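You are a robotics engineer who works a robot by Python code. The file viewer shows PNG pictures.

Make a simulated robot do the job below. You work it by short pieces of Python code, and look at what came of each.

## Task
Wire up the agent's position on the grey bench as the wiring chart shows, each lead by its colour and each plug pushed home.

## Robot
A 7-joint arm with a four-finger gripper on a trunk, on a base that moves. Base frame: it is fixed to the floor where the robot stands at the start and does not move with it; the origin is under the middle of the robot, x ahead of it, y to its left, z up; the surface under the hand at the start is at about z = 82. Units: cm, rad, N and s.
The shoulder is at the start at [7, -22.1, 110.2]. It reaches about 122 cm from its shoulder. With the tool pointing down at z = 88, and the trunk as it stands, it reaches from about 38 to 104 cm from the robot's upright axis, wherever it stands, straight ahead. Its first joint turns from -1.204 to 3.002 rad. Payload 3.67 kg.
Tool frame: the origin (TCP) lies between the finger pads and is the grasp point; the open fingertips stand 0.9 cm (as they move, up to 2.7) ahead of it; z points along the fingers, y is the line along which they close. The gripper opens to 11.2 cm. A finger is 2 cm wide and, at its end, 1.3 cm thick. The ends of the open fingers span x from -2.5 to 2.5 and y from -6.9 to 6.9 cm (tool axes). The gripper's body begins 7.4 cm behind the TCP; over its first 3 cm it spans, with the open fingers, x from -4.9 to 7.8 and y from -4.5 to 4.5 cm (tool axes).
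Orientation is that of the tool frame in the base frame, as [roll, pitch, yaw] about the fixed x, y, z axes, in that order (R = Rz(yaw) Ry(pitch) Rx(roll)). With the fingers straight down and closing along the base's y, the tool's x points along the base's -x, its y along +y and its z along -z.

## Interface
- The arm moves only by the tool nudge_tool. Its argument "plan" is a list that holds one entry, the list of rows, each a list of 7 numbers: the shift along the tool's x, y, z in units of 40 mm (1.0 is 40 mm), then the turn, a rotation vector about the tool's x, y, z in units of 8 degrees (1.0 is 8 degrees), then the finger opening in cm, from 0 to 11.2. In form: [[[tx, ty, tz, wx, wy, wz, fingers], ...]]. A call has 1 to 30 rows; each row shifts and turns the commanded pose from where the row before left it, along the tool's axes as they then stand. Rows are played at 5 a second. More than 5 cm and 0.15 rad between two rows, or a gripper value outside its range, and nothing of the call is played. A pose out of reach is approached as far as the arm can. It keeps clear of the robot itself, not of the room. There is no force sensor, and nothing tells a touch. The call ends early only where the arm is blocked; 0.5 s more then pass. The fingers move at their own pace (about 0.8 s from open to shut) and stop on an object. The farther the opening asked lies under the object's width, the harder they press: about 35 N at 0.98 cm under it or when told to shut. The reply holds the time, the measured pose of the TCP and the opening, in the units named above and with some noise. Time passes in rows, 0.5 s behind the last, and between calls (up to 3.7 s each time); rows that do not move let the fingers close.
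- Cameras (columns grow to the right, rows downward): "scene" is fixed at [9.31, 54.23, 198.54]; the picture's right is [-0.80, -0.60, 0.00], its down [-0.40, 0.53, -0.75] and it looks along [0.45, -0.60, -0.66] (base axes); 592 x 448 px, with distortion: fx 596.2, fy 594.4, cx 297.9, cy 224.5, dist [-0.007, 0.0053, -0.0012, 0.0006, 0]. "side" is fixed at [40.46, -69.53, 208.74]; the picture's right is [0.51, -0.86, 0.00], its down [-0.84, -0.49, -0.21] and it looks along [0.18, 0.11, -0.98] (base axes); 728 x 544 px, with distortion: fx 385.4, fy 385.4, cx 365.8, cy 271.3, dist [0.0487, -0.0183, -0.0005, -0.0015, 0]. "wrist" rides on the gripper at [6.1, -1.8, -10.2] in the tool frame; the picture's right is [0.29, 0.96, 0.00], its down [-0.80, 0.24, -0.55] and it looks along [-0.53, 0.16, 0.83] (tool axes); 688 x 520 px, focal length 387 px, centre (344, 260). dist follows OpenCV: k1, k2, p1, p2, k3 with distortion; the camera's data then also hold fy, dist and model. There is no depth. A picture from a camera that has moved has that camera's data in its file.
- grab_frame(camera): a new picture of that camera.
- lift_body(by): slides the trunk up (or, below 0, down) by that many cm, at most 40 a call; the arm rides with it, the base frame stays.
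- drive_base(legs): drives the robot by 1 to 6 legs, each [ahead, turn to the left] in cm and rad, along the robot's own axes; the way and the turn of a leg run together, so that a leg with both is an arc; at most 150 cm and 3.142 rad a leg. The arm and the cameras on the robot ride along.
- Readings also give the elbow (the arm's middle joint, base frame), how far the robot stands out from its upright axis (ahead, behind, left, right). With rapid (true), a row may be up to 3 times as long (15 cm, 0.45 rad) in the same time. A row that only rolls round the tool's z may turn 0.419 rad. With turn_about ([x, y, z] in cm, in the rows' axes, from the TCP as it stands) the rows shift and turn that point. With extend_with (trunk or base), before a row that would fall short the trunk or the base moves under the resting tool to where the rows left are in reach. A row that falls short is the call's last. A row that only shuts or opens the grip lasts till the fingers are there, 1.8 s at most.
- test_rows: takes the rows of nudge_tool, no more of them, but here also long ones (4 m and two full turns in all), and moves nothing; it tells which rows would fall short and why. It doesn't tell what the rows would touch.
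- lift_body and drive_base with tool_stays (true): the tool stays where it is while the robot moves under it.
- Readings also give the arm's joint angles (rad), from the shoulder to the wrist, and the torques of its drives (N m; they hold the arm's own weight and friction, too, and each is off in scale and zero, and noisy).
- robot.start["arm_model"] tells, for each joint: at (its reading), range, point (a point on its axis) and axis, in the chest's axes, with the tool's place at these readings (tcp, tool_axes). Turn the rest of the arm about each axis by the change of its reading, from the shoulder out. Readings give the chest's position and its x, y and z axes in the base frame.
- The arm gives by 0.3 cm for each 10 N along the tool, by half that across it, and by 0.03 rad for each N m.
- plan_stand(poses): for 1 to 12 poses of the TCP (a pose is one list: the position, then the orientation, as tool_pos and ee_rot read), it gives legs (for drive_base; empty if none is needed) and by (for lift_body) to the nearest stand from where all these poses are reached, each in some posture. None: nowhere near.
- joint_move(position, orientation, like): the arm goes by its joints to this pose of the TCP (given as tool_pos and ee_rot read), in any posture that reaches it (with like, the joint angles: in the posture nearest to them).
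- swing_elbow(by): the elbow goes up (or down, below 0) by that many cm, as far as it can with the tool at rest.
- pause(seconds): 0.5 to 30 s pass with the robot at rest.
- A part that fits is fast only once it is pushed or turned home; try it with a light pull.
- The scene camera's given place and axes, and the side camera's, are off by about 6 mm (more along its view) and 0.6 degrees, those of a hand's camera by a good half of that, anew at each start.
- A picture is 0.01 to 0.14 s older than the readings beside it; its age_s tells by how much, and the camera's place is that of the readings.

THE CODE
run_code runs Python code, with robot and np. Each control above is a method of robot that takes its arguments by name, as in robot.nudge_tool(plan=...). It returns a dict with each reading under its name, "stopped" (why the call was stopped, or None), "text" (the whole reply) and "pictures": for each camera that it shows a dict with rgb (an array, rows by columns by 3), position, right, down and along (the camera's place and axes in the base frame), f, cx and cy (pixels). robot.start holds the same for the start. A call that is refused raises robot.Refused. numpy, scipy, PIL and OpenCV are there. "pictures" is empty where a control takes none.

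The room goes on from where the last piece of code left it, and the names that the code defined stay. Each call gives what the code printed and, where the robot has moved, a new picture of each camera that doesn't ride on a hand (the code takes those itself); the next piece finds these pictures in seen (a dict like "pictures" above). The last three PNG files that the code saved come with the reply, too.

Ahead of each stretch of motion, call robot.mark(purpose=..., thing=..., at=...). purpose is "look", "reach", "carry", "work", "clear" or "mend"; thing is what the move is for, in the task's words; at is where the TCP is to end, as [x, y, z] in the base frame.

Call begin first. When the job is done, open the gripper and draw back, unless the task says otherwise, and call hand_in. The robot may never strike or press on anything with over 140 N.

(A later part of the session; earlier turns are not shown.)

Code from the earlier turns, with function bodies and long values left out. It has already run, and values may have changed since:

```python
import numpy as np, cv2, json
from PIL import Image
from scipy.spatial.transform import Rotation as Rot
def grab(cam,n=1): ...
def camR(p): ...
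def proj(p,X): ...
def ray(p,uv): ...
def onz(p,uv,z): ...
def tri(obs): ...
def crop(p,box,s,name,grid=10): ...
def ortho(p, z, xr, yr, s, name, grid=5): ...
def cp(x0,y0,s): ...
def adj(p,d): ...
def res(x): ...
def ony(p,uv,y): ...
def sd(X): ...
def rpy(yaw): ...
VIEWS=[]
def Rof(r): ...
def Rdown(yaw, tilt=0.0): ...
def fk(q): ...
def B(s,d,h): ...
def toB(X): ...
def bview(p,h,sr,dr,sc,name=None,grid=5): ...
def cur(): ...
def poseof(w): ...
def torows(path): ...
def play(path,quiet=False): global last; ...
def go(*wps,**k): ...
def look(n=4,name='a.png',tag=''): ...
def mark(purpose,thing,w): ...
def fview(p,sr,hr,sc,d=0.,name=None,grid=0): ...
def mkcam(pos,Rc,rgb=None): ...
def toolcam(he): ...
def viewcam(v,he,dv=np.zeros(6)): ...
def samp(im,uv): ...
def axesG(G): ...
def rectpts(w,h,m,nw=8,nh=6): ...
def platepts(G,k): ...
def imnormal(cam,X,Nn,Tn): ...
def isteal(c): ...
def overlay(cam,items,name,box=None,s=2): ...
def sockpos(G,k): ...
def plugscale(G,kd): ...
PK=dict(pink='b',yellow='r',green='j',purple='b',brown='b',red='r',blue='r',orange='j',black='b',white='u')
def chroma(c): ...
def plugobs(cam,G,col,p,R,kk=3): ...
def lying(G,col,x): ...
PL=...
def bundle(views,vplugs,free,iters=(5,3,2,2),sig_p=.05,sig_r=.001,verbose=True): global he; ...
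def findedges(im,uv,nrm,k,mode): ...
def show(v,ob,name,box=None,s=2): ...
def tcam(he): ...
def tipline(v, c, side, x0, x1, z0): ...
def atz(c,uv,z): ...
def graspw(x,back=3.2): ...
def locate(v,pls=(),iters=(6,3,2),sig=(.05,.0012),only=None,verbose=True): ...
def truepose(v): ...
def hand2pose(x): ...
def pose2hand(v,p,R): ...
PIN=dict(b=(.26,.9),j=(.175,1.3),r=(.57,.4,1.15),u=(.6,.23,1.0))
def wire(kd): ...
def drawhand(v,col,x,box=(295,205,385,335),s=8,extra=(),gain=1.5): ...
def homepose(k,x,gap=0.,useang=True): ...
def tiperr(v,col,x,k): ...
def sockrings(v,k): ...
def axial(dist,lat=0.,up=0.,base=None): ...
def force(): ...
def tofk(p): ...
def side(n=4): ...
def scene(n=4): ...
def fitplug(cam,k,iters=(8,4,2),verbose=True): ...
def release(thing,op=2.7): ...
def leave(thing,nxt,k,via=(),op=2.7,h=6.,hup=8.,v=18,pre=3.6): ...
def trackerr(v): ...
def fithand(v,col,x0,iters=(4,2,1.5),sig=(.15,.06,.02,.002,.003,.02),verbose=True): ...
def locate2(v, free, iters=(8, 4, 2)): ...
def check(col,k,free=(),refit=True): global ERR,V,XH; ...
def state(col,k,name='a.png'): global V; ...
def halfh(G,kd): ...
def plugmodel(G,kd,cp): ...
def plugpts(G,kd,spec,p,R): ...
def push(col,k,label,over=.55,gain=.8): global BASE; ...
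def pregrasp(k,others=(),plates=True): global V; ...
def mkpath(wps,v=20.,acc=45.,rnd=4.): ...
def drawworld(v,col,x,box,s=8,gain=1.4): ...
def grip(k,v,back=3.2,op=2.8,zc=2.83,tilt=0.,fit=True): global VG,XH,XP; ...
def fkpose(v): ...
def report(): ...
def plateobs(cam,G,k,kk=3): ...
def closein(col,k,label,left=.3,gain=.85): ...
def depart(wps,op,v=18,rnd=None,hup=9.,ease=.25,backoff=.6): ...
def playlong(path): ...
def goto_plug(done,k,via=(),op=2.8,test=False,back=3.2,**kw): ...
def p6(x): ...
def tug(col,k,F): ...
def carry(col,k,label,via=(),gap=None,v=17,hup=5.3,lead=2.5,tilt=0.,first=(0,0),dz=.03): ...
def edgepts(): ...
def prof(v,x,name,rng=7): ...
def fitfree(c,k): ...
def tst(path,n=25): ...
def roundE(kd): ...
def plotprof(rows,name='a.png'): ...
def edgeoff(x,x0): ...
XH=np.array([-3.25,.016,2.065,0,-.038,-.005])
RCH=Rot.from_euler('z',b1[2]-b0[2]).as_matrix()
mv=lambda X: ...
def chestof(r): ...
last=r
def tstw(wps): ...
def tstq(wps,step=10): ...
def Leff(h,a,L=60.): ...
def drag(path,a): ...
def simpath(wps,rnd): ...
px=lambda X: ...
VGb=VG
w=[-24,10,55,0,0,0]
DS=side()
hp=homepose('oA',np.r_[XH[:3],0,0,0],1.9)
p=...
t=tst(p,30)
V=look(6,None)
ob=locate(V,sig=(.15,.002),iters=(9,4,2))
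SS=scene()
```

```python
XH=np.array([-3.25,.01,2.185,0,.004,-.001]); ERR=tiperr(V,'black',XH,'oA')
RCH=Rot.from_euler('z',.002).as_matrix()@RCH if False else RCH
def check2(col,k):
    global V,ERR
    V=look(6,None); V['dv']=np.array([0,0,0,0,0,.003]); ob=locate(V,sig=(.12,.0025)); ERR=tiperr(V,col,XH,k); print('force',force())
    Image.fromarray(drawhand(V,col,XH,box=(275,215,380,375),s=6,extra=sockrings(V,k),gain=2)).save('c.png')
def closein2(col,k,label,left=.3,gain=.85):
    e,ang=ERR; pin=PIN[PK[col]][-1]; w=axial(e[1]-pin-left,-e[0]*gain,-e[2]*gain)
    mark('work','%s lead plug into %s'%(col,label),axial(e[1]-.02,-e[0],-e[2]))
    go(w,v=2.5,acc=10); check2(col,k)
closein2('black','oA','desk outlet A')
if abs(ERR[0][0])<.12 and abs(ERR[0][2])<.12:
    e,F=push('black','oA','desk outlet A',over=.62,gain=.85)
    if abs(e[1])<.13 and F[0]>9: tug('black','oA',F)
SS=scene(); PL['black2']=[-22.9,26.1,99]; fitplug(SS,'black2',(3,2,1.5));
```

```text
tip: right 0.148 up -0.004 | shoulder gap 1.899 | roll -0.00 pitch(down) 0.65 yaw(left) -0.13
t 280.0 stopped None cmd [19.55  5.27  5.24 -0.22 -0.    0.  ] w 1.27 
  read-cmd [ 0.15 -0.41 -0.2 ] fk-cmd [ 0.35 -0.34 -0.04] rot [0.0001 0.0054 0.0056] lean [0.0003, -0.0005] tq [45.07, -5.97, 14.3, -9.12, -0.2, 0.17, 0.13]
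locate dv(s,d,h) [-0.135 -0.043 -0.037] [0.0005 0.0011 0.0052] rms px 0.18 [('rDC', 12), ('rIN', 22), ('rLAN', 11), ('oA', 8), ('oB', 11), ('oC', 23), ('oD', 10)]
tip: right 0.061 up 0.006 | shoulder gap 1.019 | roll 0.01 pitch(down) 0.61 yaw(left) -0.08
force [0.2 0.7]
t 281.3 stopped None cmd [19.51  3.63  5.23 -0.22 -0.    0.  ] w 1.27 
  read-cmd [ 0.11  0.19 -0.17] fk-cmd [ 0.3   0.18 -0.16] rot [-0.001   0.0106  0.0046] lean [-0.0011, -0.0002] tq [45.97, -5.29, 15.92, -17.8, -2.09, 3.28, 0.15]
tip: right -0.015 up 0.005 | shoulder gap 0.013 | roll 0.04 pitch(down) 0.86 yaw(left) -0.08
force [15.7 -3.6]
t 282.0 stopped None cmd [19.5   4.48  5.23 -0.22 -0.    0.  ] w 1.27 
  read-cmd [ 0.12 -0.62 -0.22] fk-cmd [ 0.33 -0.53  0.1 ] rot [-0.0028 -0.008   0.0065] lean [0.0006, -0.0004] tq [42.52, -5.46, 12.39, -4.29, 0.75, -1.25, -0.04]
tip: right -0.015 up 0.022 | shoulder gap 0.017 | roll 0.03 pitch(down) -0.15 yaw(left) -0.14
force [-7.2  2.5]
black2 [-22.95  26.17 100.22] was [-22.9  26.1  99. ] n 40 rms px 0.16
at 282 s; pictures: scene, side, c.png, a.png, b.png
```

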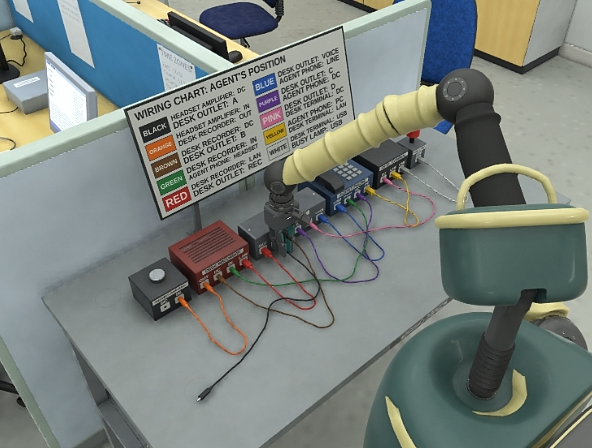

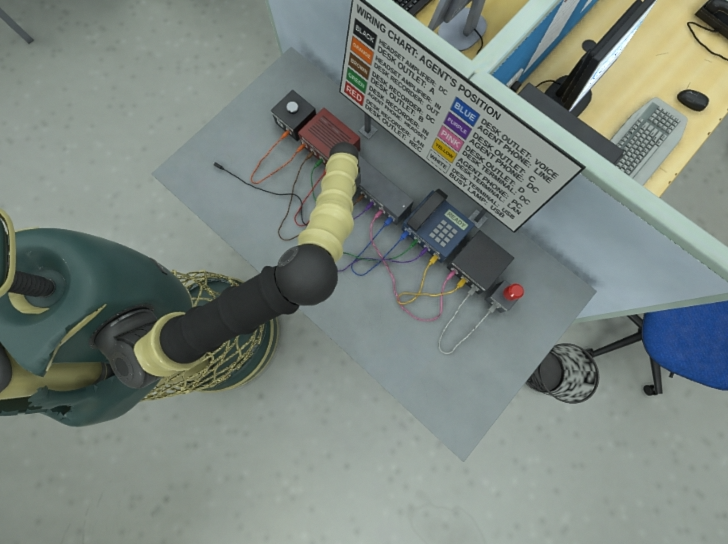

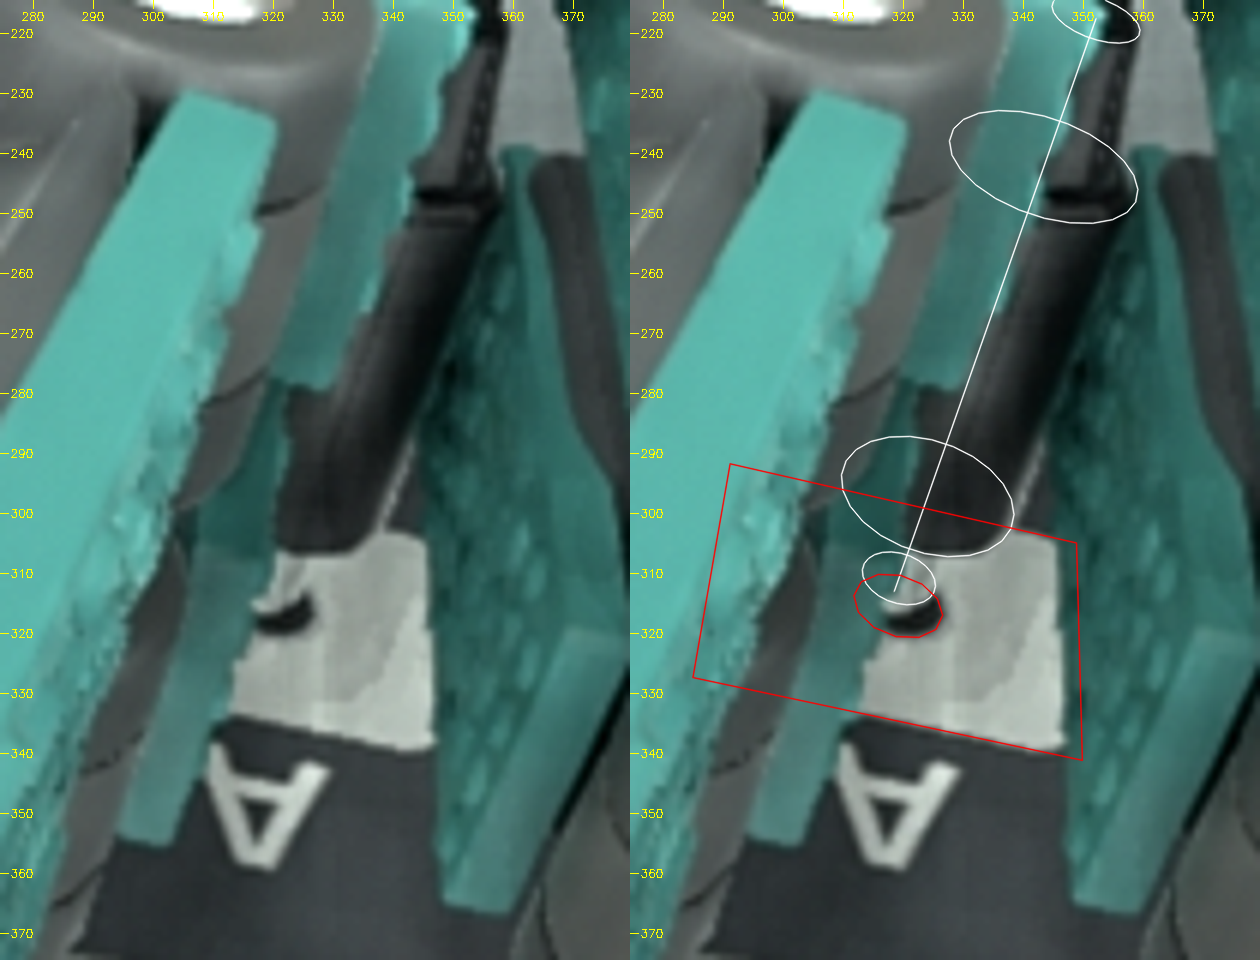

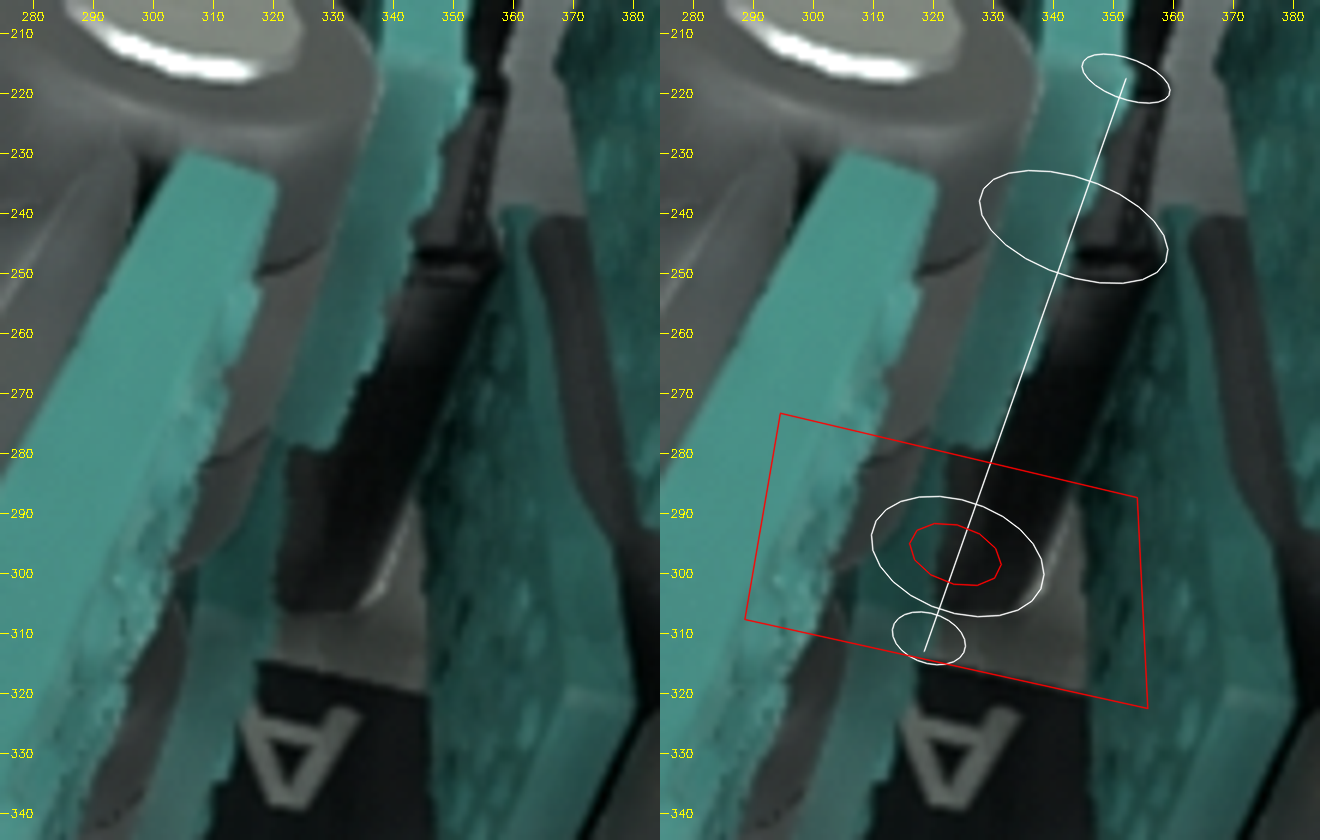

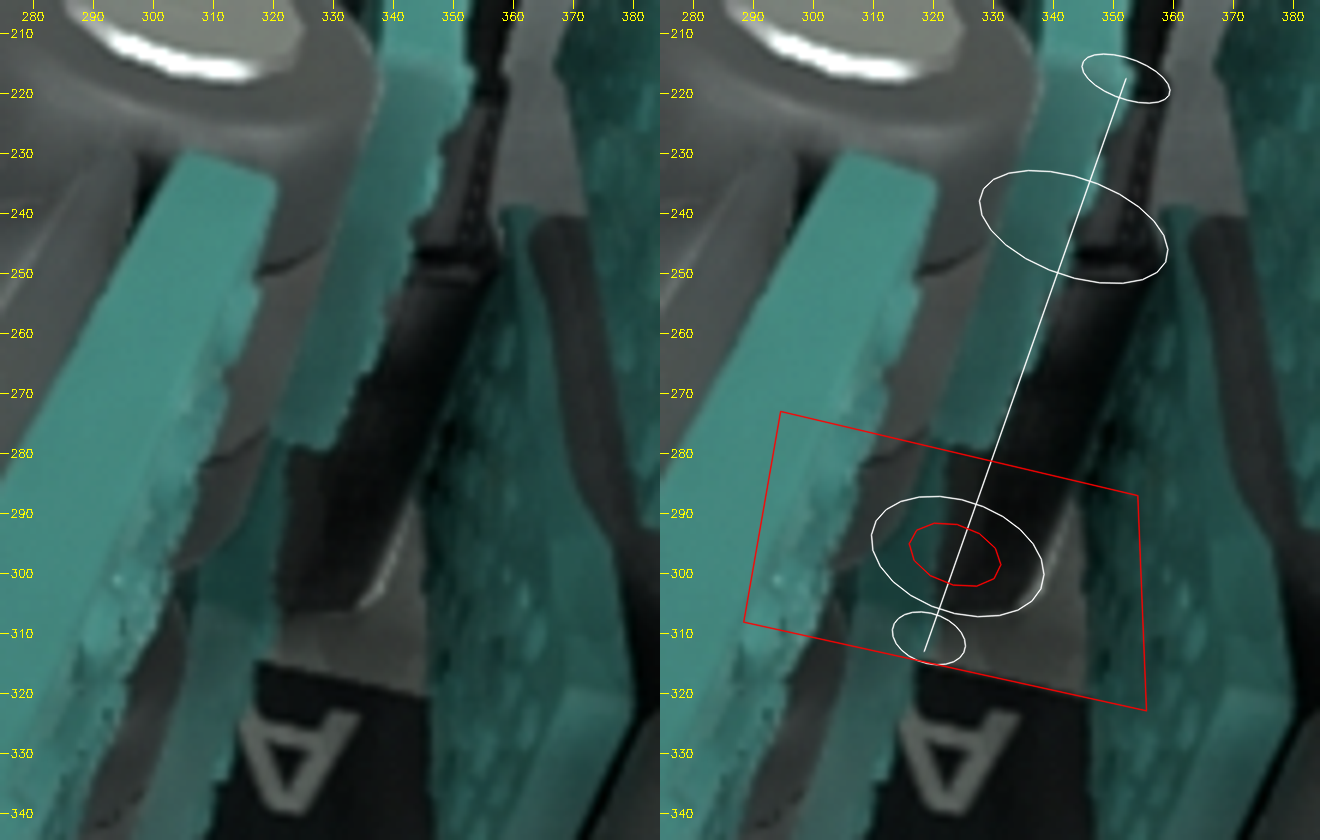

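```python
g=graspw(PL['black2'],3.2); ps=PL['black2'][2]
t=tstq([[19.5,6,12,0,0,2.8],[-12,21,12,80,0,3.6],[g[0],g[1],2.6,ps,0,3.6],[g[0],g[1]-3,11,ps-10,0,0],[-16,13,9,10,0,0],[-15.5,3.5,5.1,0,0,0],[-15.5,5,12,0,0,3],[-5,18,25,0,0,3]]); print(t); assert t=='ok'
goto_plug('black lead plug','black2',via=[[-12,21,12.5,80,0,3.6]],op=2.8,v=20,ease=.35,hup=11,test=True)
pregrasp('black2',plates=False); print(np.round(last['joint angles'],2),last['elbow'])
```

```text
ok
every row is in reach
t 286.3 stopped None cmd [-19.8   25.6    6.   100.22  -0.     3.6 ] w 3.59 
  read-cmd [ 0.16 -0.46 -0.14] fk-cmd [ 0.21 -0.47  0.01] rot [-0.0009  0.0047  0.0038] lean [0.0002, -0.0003] tq [38.02, 7.41, 16.09, -5.88, -0.13, 0.16, 0.21]
black2 [-23.13  25.96  99.85] was [-22.95  26.17 100.22] n 43 rms px 0.2
[ 2.13  0.02  1.05  1.91 -1.12 -0.97 -0.22] [58.05, -32.89, 136.11]
at 286 s; pictures: scene, side, a.png
```

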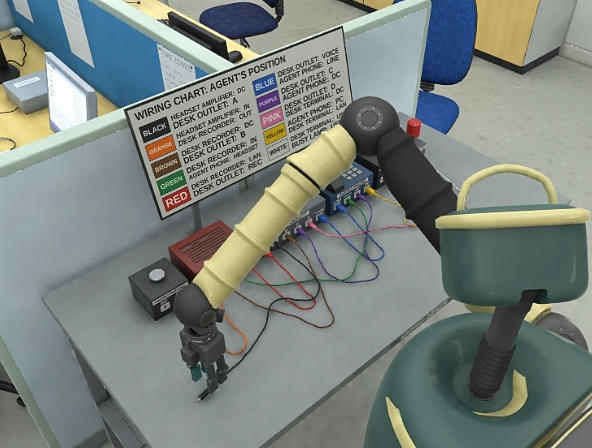

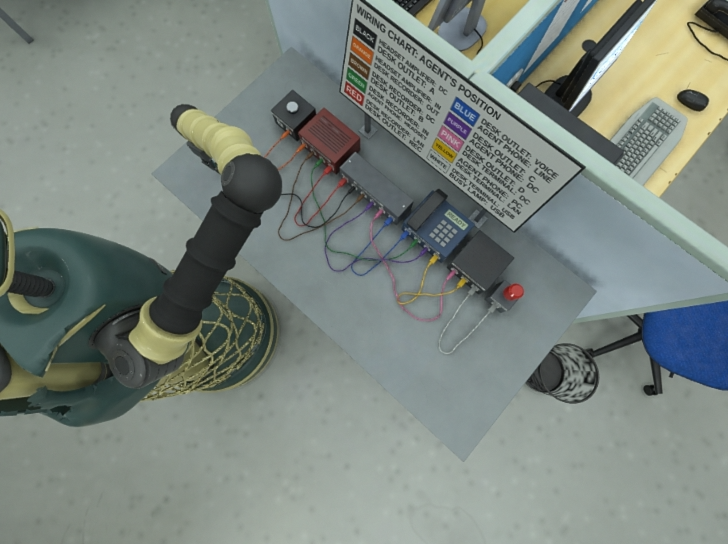

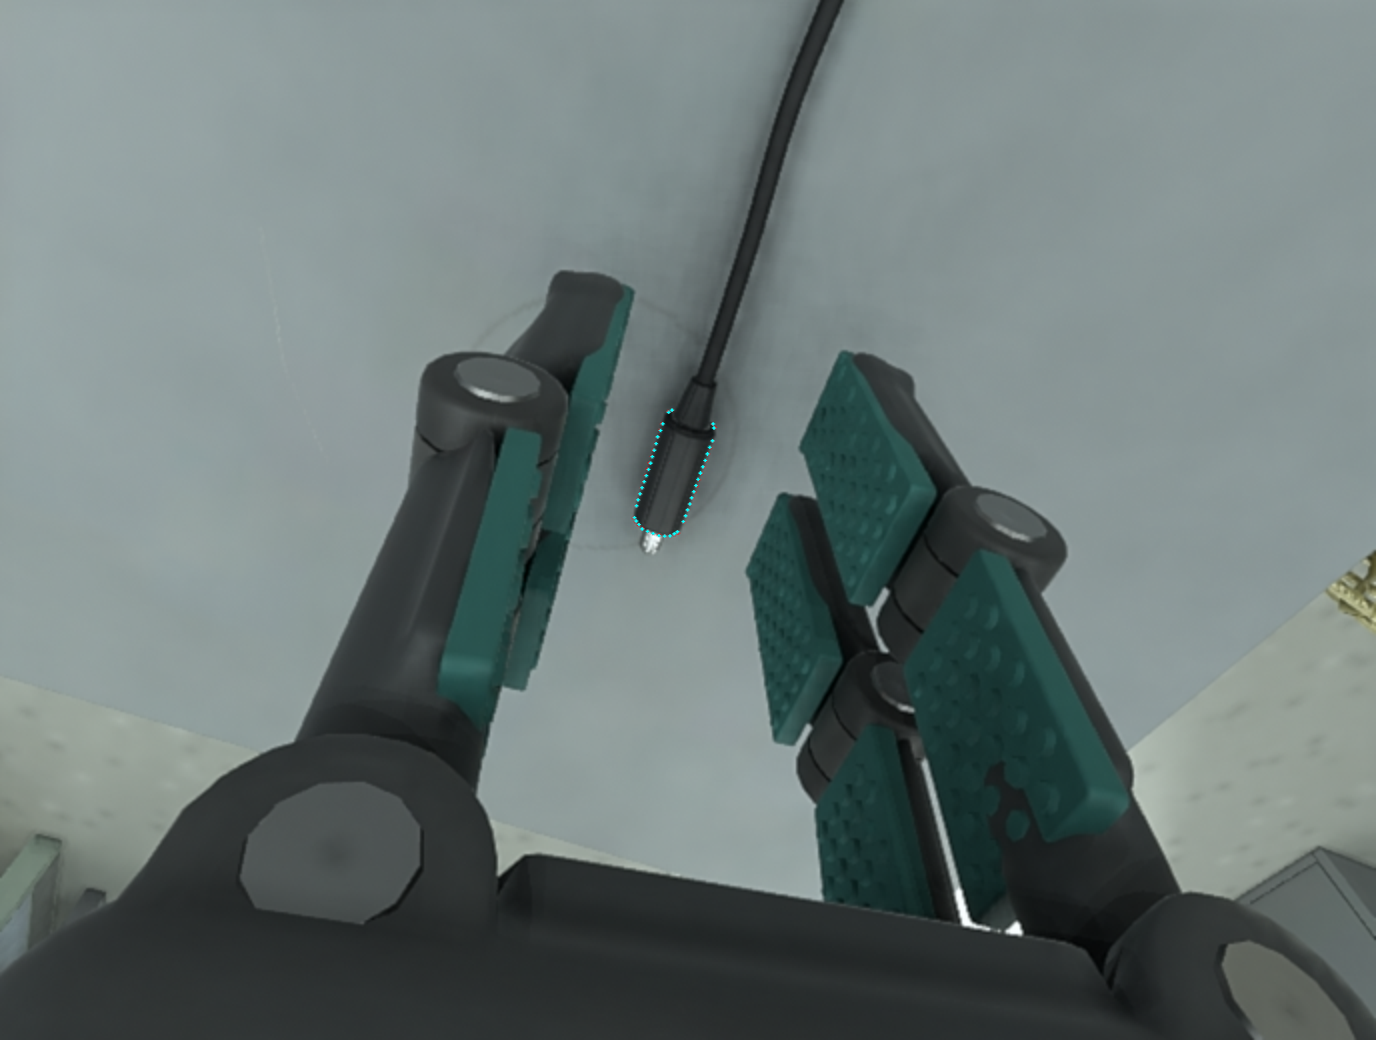

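```python
grip('black2',V,back=3.2,op=2.8,zc=2.88)
assert 1.05<VG['w']<1.45,VG['w']
XH[1]=np.clip(XH[1],-.02,.02)
carry('black','aDC','headset amplifier DC',via=[[-17,15,11,20]],hup=11,first=(0,-1.5),v=15,dz=.1,gap=2.1)
check2('black','aDC')
ims=[np.array(Image.fromarray(np.clip(v['rgb'][205:345,295:380]*1.8,0,255).astype(np.uint8)).resize((510,840),Image.BICUBIC)) for v in (VGb,VG,V)]
Image.fromarray(np.hstack(ims)).save('b.png')
Image.fromarray(V['rgb']).resize((1376,1040),Image.BICUBIC).save('a.png')
```

```text
t 288.0 stopped None cmd [-20.13  25.65   2.6   99.85  -0.     0.  ] w 1.28 
  read-cmd [ 0.14 -0.47  0.  ] fk-cmd [ 0.2  -0.65  0.06] rot [ 0.0024 -0.0006  0.0068] lean [0.0002, -0.0002] tq [39.65, 6.71, 15.51, -5.39, -0.11, 0.23, -0.01]
as it lay [-3.320e+00  4.220e-01  2.229e+00  2.000e-03  1.000e-03  7.000e-03] tcp over bench by joints 2.802 by command 2.830
in hand [-3.346e+00 -1.700e-02  2.228e+00 -0.000e+00  1.000e-03  1.000e-02] prior [-3.320e+00  0.000e+00  2.229e+00  0.000e+00  1.000e-03  0.000e+00] n 20 rms px 0.25
t 292.2 stopped None cmd [-15.53   5.94   5.27  -0.22  -0.     0.  ] w 1.28 
  read-cmd [ 0.15 -0.37 -0.17] fk-cmd [ 0.42 -0.49  0.01] rot [-0.0016  0.0004  0.0055] lean [0.0001, -0.0002] tq [44.85, 7.99, 11.13, -10.28, -0.12, 0.25, 0.02]
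locate dv(s,d,h) [-0.115  0.036 -0.16 ] [-0.0007  0.0013  0.0042] rms px 0.25 [('aDC', 17), ('aIN', 9), ('rOUT', 13)]
tip: right 0.298 up -0.053 | shoulder gap 1.651 | roll 0.04 pitch(down) 0.11 yaw(left) 0.50
force [0.1 0.1]
at 292 s; pictures: scene, side, c.png, b.png, a.png
```

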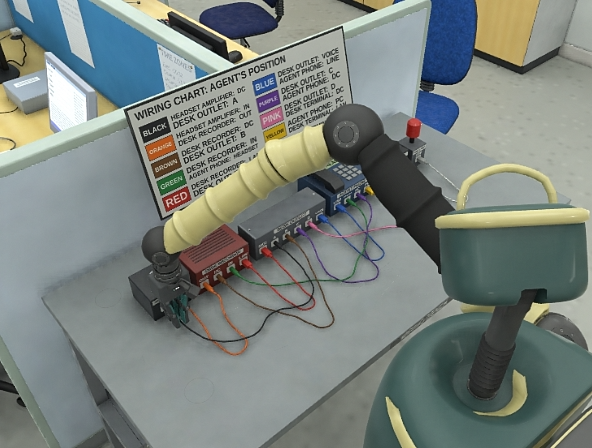

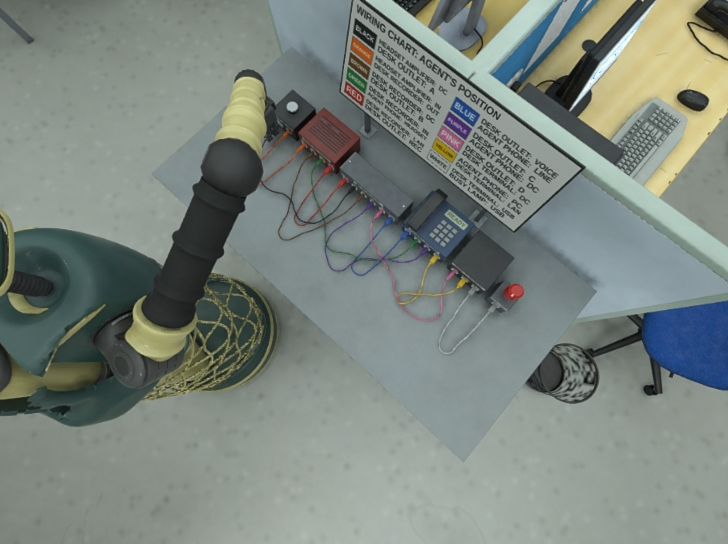

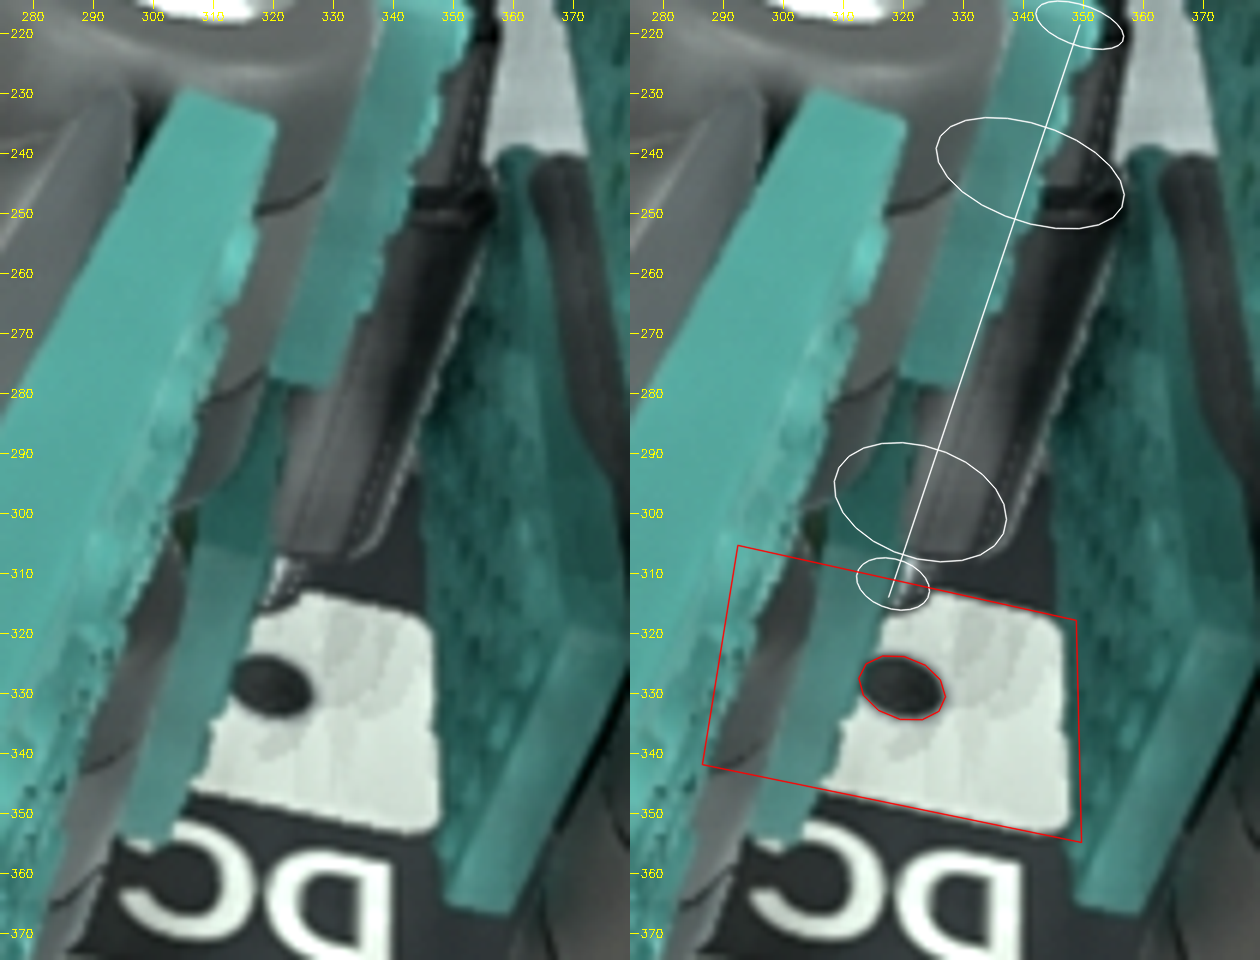

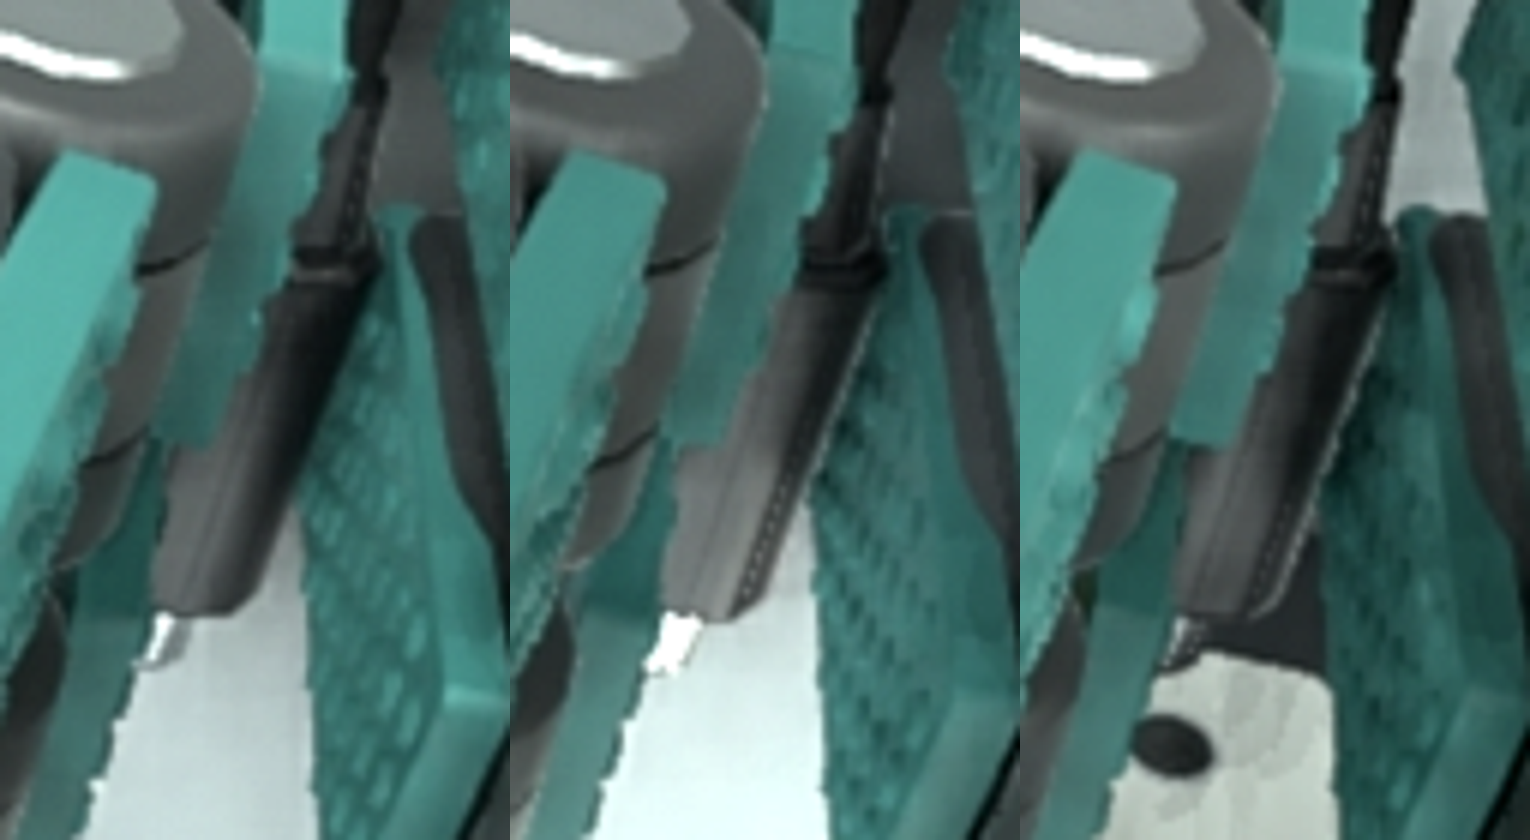

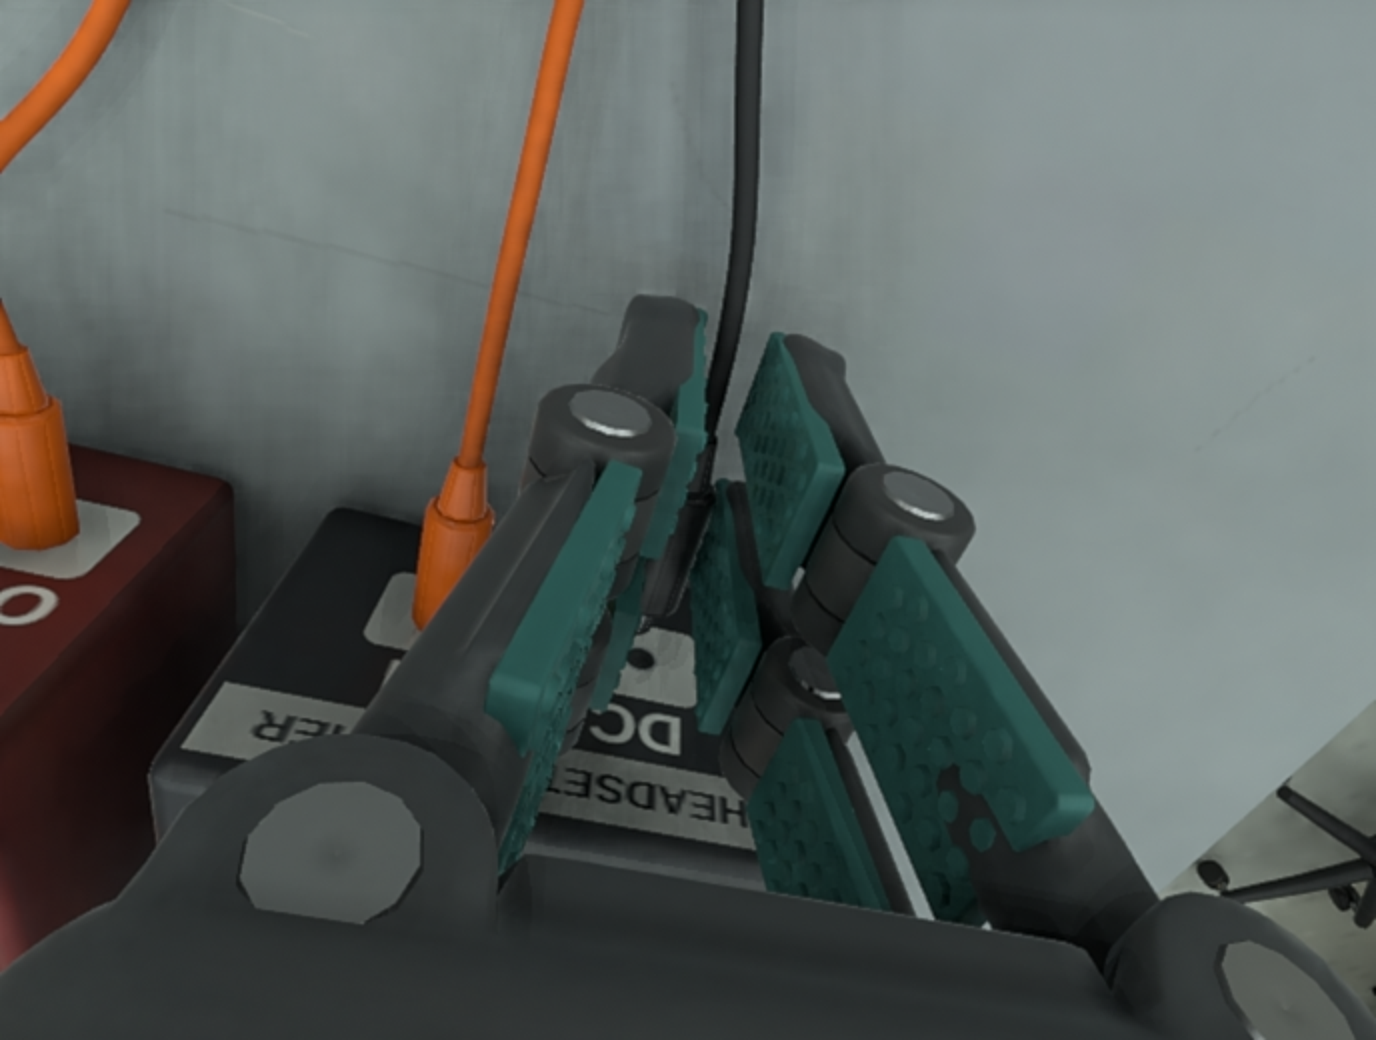

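```python
closein2('black','aDC','headset amplifier DC',gain=.92)
if abs(ERR[0][0])<.12 and abs(ERR[0][2])<.13:
    e,F=push('black','aDC','headset amplifier DC',over=.66,gain=.85)
    if abs(e[1])<.13 and F[0]>9: tug('black','aDC',F)
```

```text
t 292.9 stopped None cmd [-15.8    5.49   5.32  -0.22  -0.     0.  ] w 1.28 
  read-cmd [ 0.23 -0.47 -0.13] fk-cmd [ 0.35 -0.41 -0.07] rot [-0.0027  0.0014  0.0034] lean [0.0003, -0.0002] tq [45.68, 8.08, 12.48, -10.14, -0.26, 0.02, -0.12]
locate dv(s,d,h) [-0.02  -0.059 -0.082] [-0.0003  0.0006  0.0033] rms px 0.21 [('aDC', 11), ('aIN', 9), ('rOUT', 12)]
tip: right 0.038 up -0.011 | shoulder gap 1.183 | roll 0.13 pitch(down) 0.14 yaw(left) 0.58
force [0.5 1.3]
t 294.3 stopped None cmd [-15.82   3.64   5.32  -0.22  -0.     0.  ] w 1.21 
  read-cmd [ 0.19  0.21 -0.1 ] fk-cmd [ 0.35 -0.08 -0.09] rot [0.0024 0.0104 0.007 ] lean [-0.0009, -0.0002] tq [49.56, 10.43, 12.37, -18.0, -1.78, 2.89, -0.1]
tip: right 0.055 up -0.128 | shoulder gap -0.174 | roll -0.13 pitch(down) 0.64 yaw(left) 0.22
force [11.6 -6.9]
at 294 s; pictures: scene, side, c.png, a.png
```

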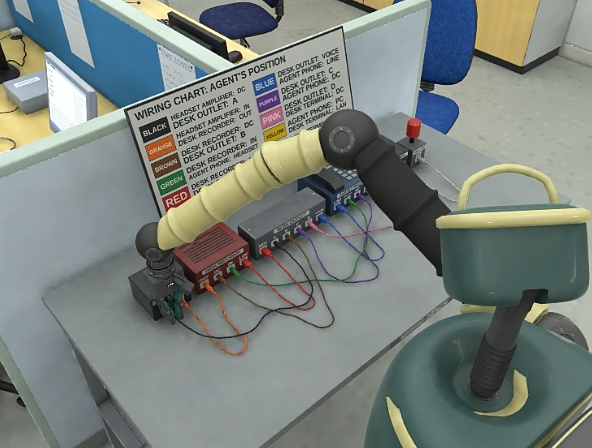

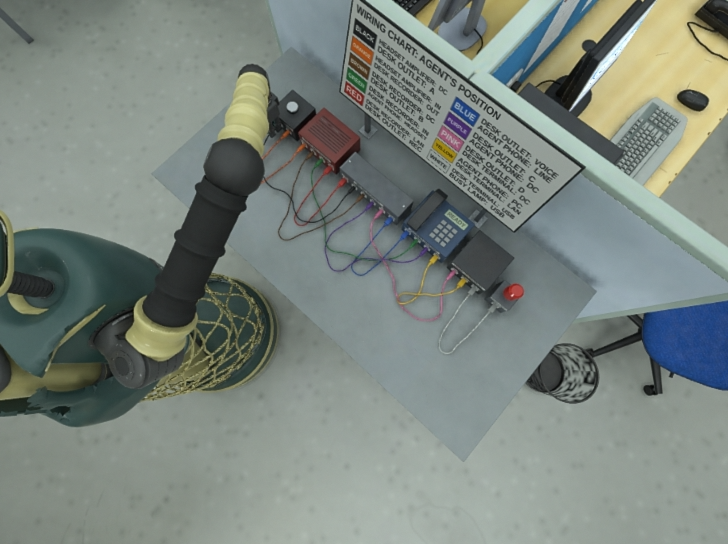

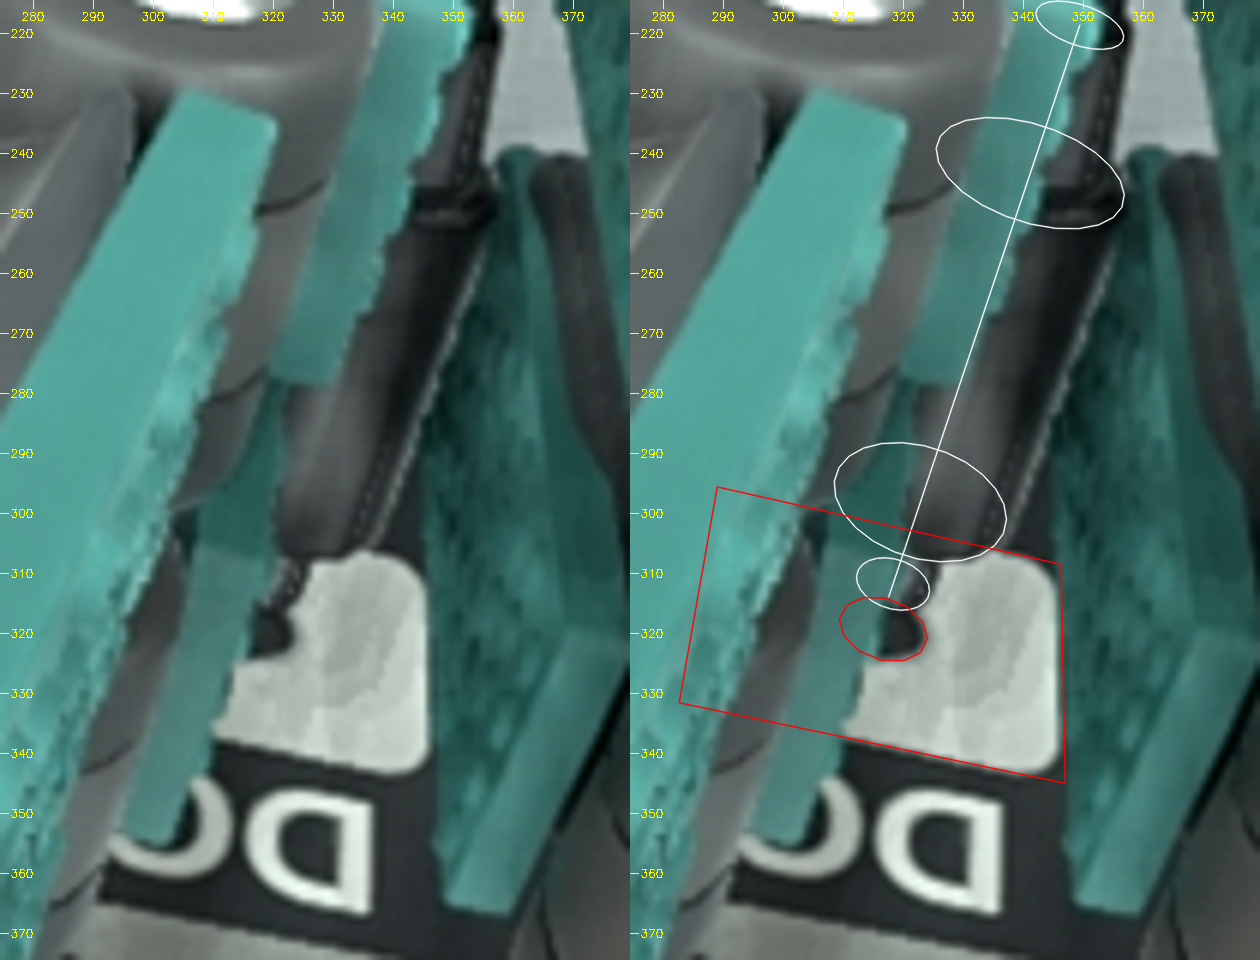

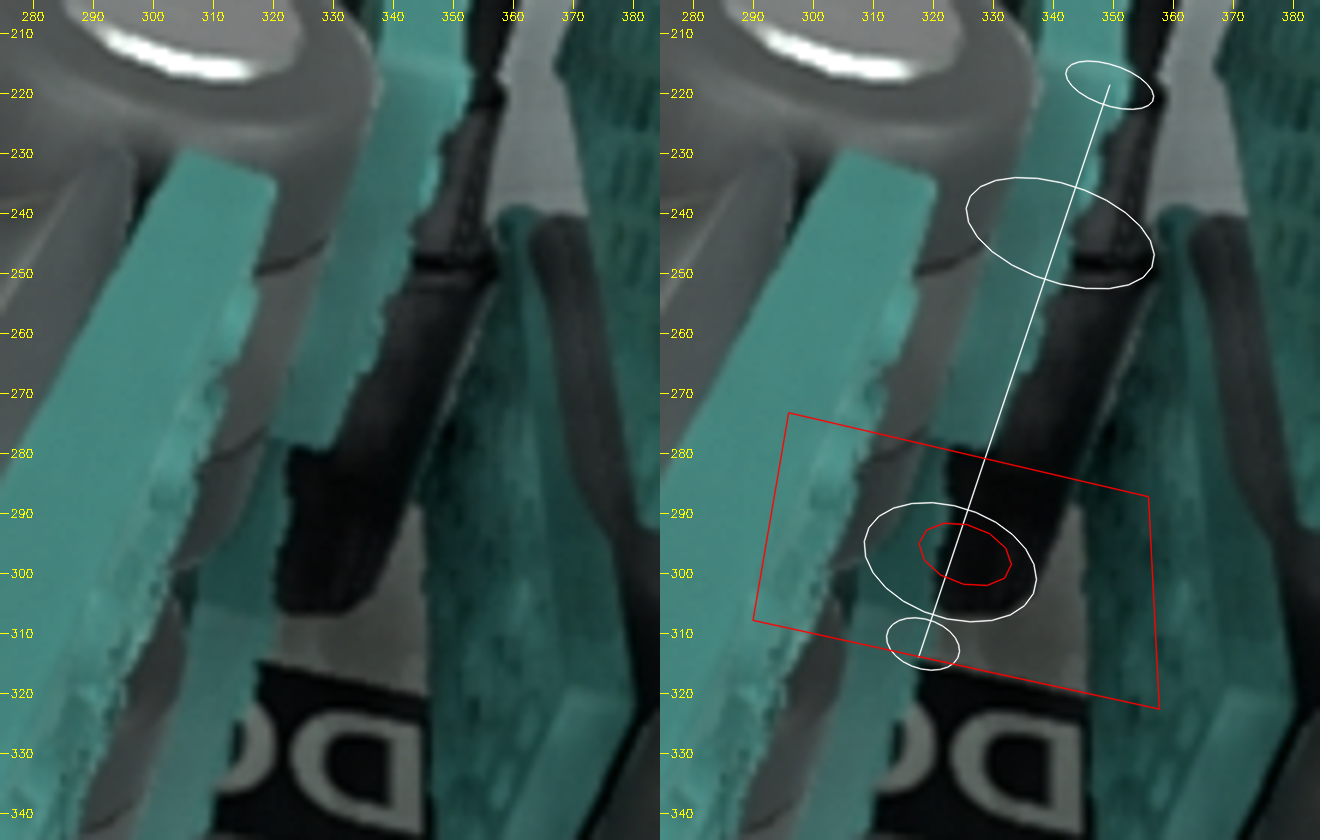

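```python
Vpush=V; tug('black','aDC',F)
ims=[np.array(Image.fromarray(np.clip(v['rgb'][280:335,300:355]*2.2,0,255).astype(np.uint8)).resize((440,440),Image.BICUBIC)) for v in (VIEWS[-8],VIEWS[-7],Vpush,V)]
Image.fromarray(np.hstack(ims)).save('a.png')
```

```text
t 294.9 stopped None cmd [-15.83   4.4    5.32  -0.22  -0.     0.  ] w 1.21 
  read-cmd [ 0.19 -0.52 -0.15] fk-cmd [ 0.41 -0.61 -0.07] rot [-0.0007 -0.0028  0.0058] lean [0.0005, -0.0004] tq [44.1, 6.29, 15.98, -8.14, 1.18, -0.44, -0.07]
tip: right 0.044 up -0.088 | shoulder gap -0.148 | roll 0.06 pitch(down) -0.11 yaw(left) 0.32
force [-7.3  0.2]
at 295 s; pictures: scene, side, b.png, a.png
```

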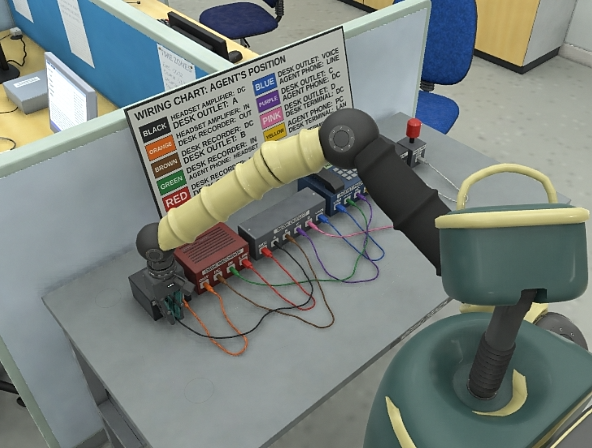

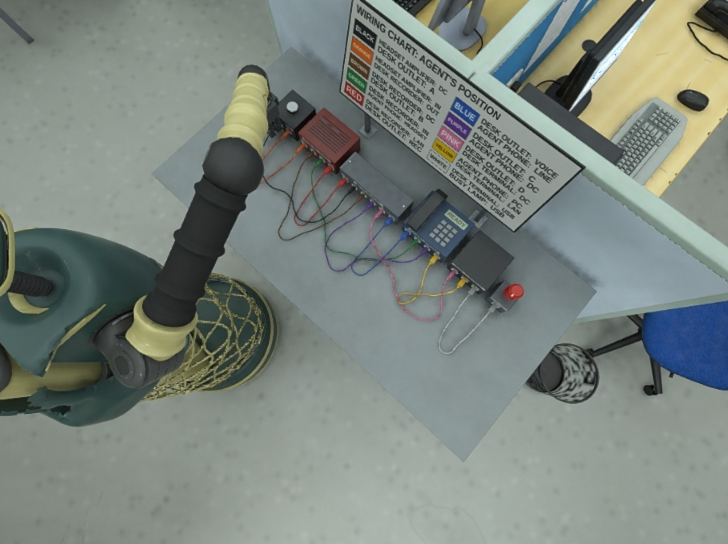

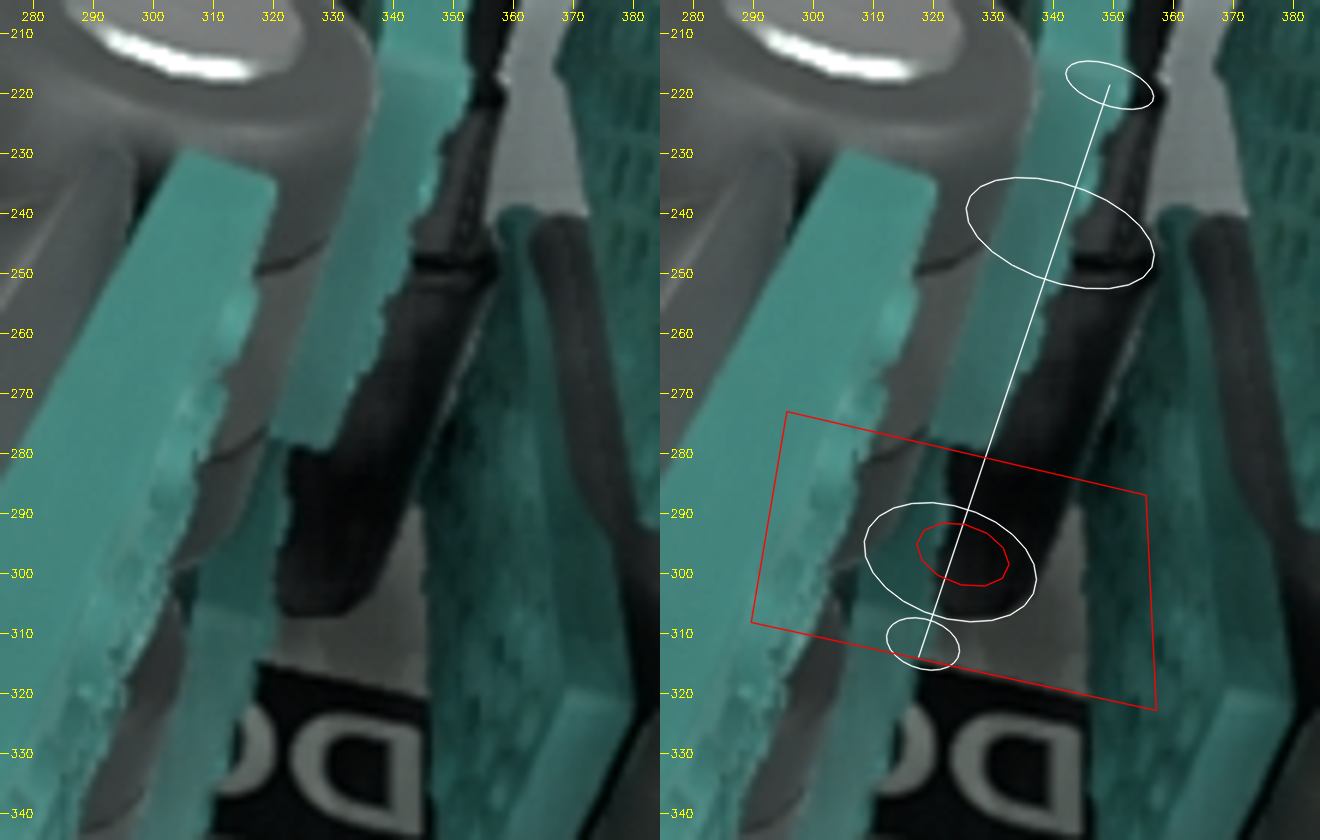

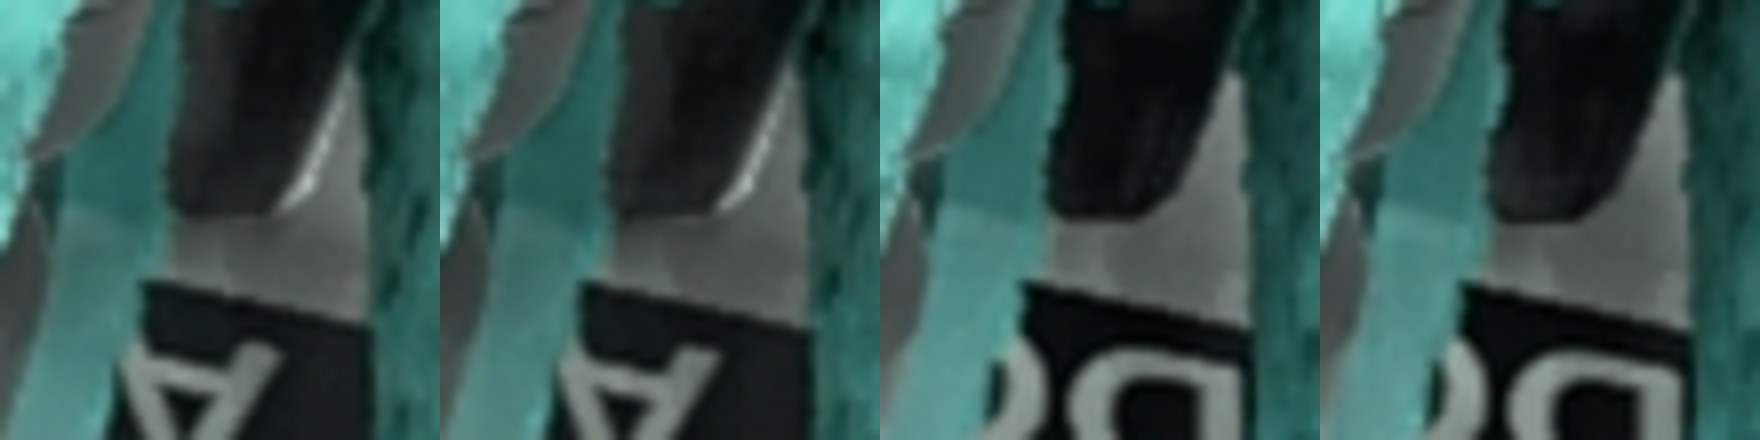

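```python
path=depart([[-10,21,24,0,0,8]],2.8,v=18,ease=.35,hup=11)
t=tst(path,12); assert 'every row' in t,t
mark('clear','black lead plug',path[-1]); playlong(path)
DS=side(); SS=scene()
bview(DS,3.0,(-24,88),(-8,34),15,'a.png',100)
bview(SS,3.0,(-24,88),(-14,34),15,'b.png',100)
V=look(6,'c.png')
```

```text
t 298.4 stopped None cmd [-10.  21.  24.   0.  -0.   8.] w 7.96 
  read-cmd [ 0.24 -0.31  0.01] fk-cmd [ 0.34 -0.38  0.08] rot [-0.0016  0.0022  0.0072] lean [0.0001, -0.0003] tq [33.77, 6.96, 10.28, -11.06, 0.01, 0.29, 0.03]
at 298 s; pictures: scene, side, a.png, b.png, c.png
```

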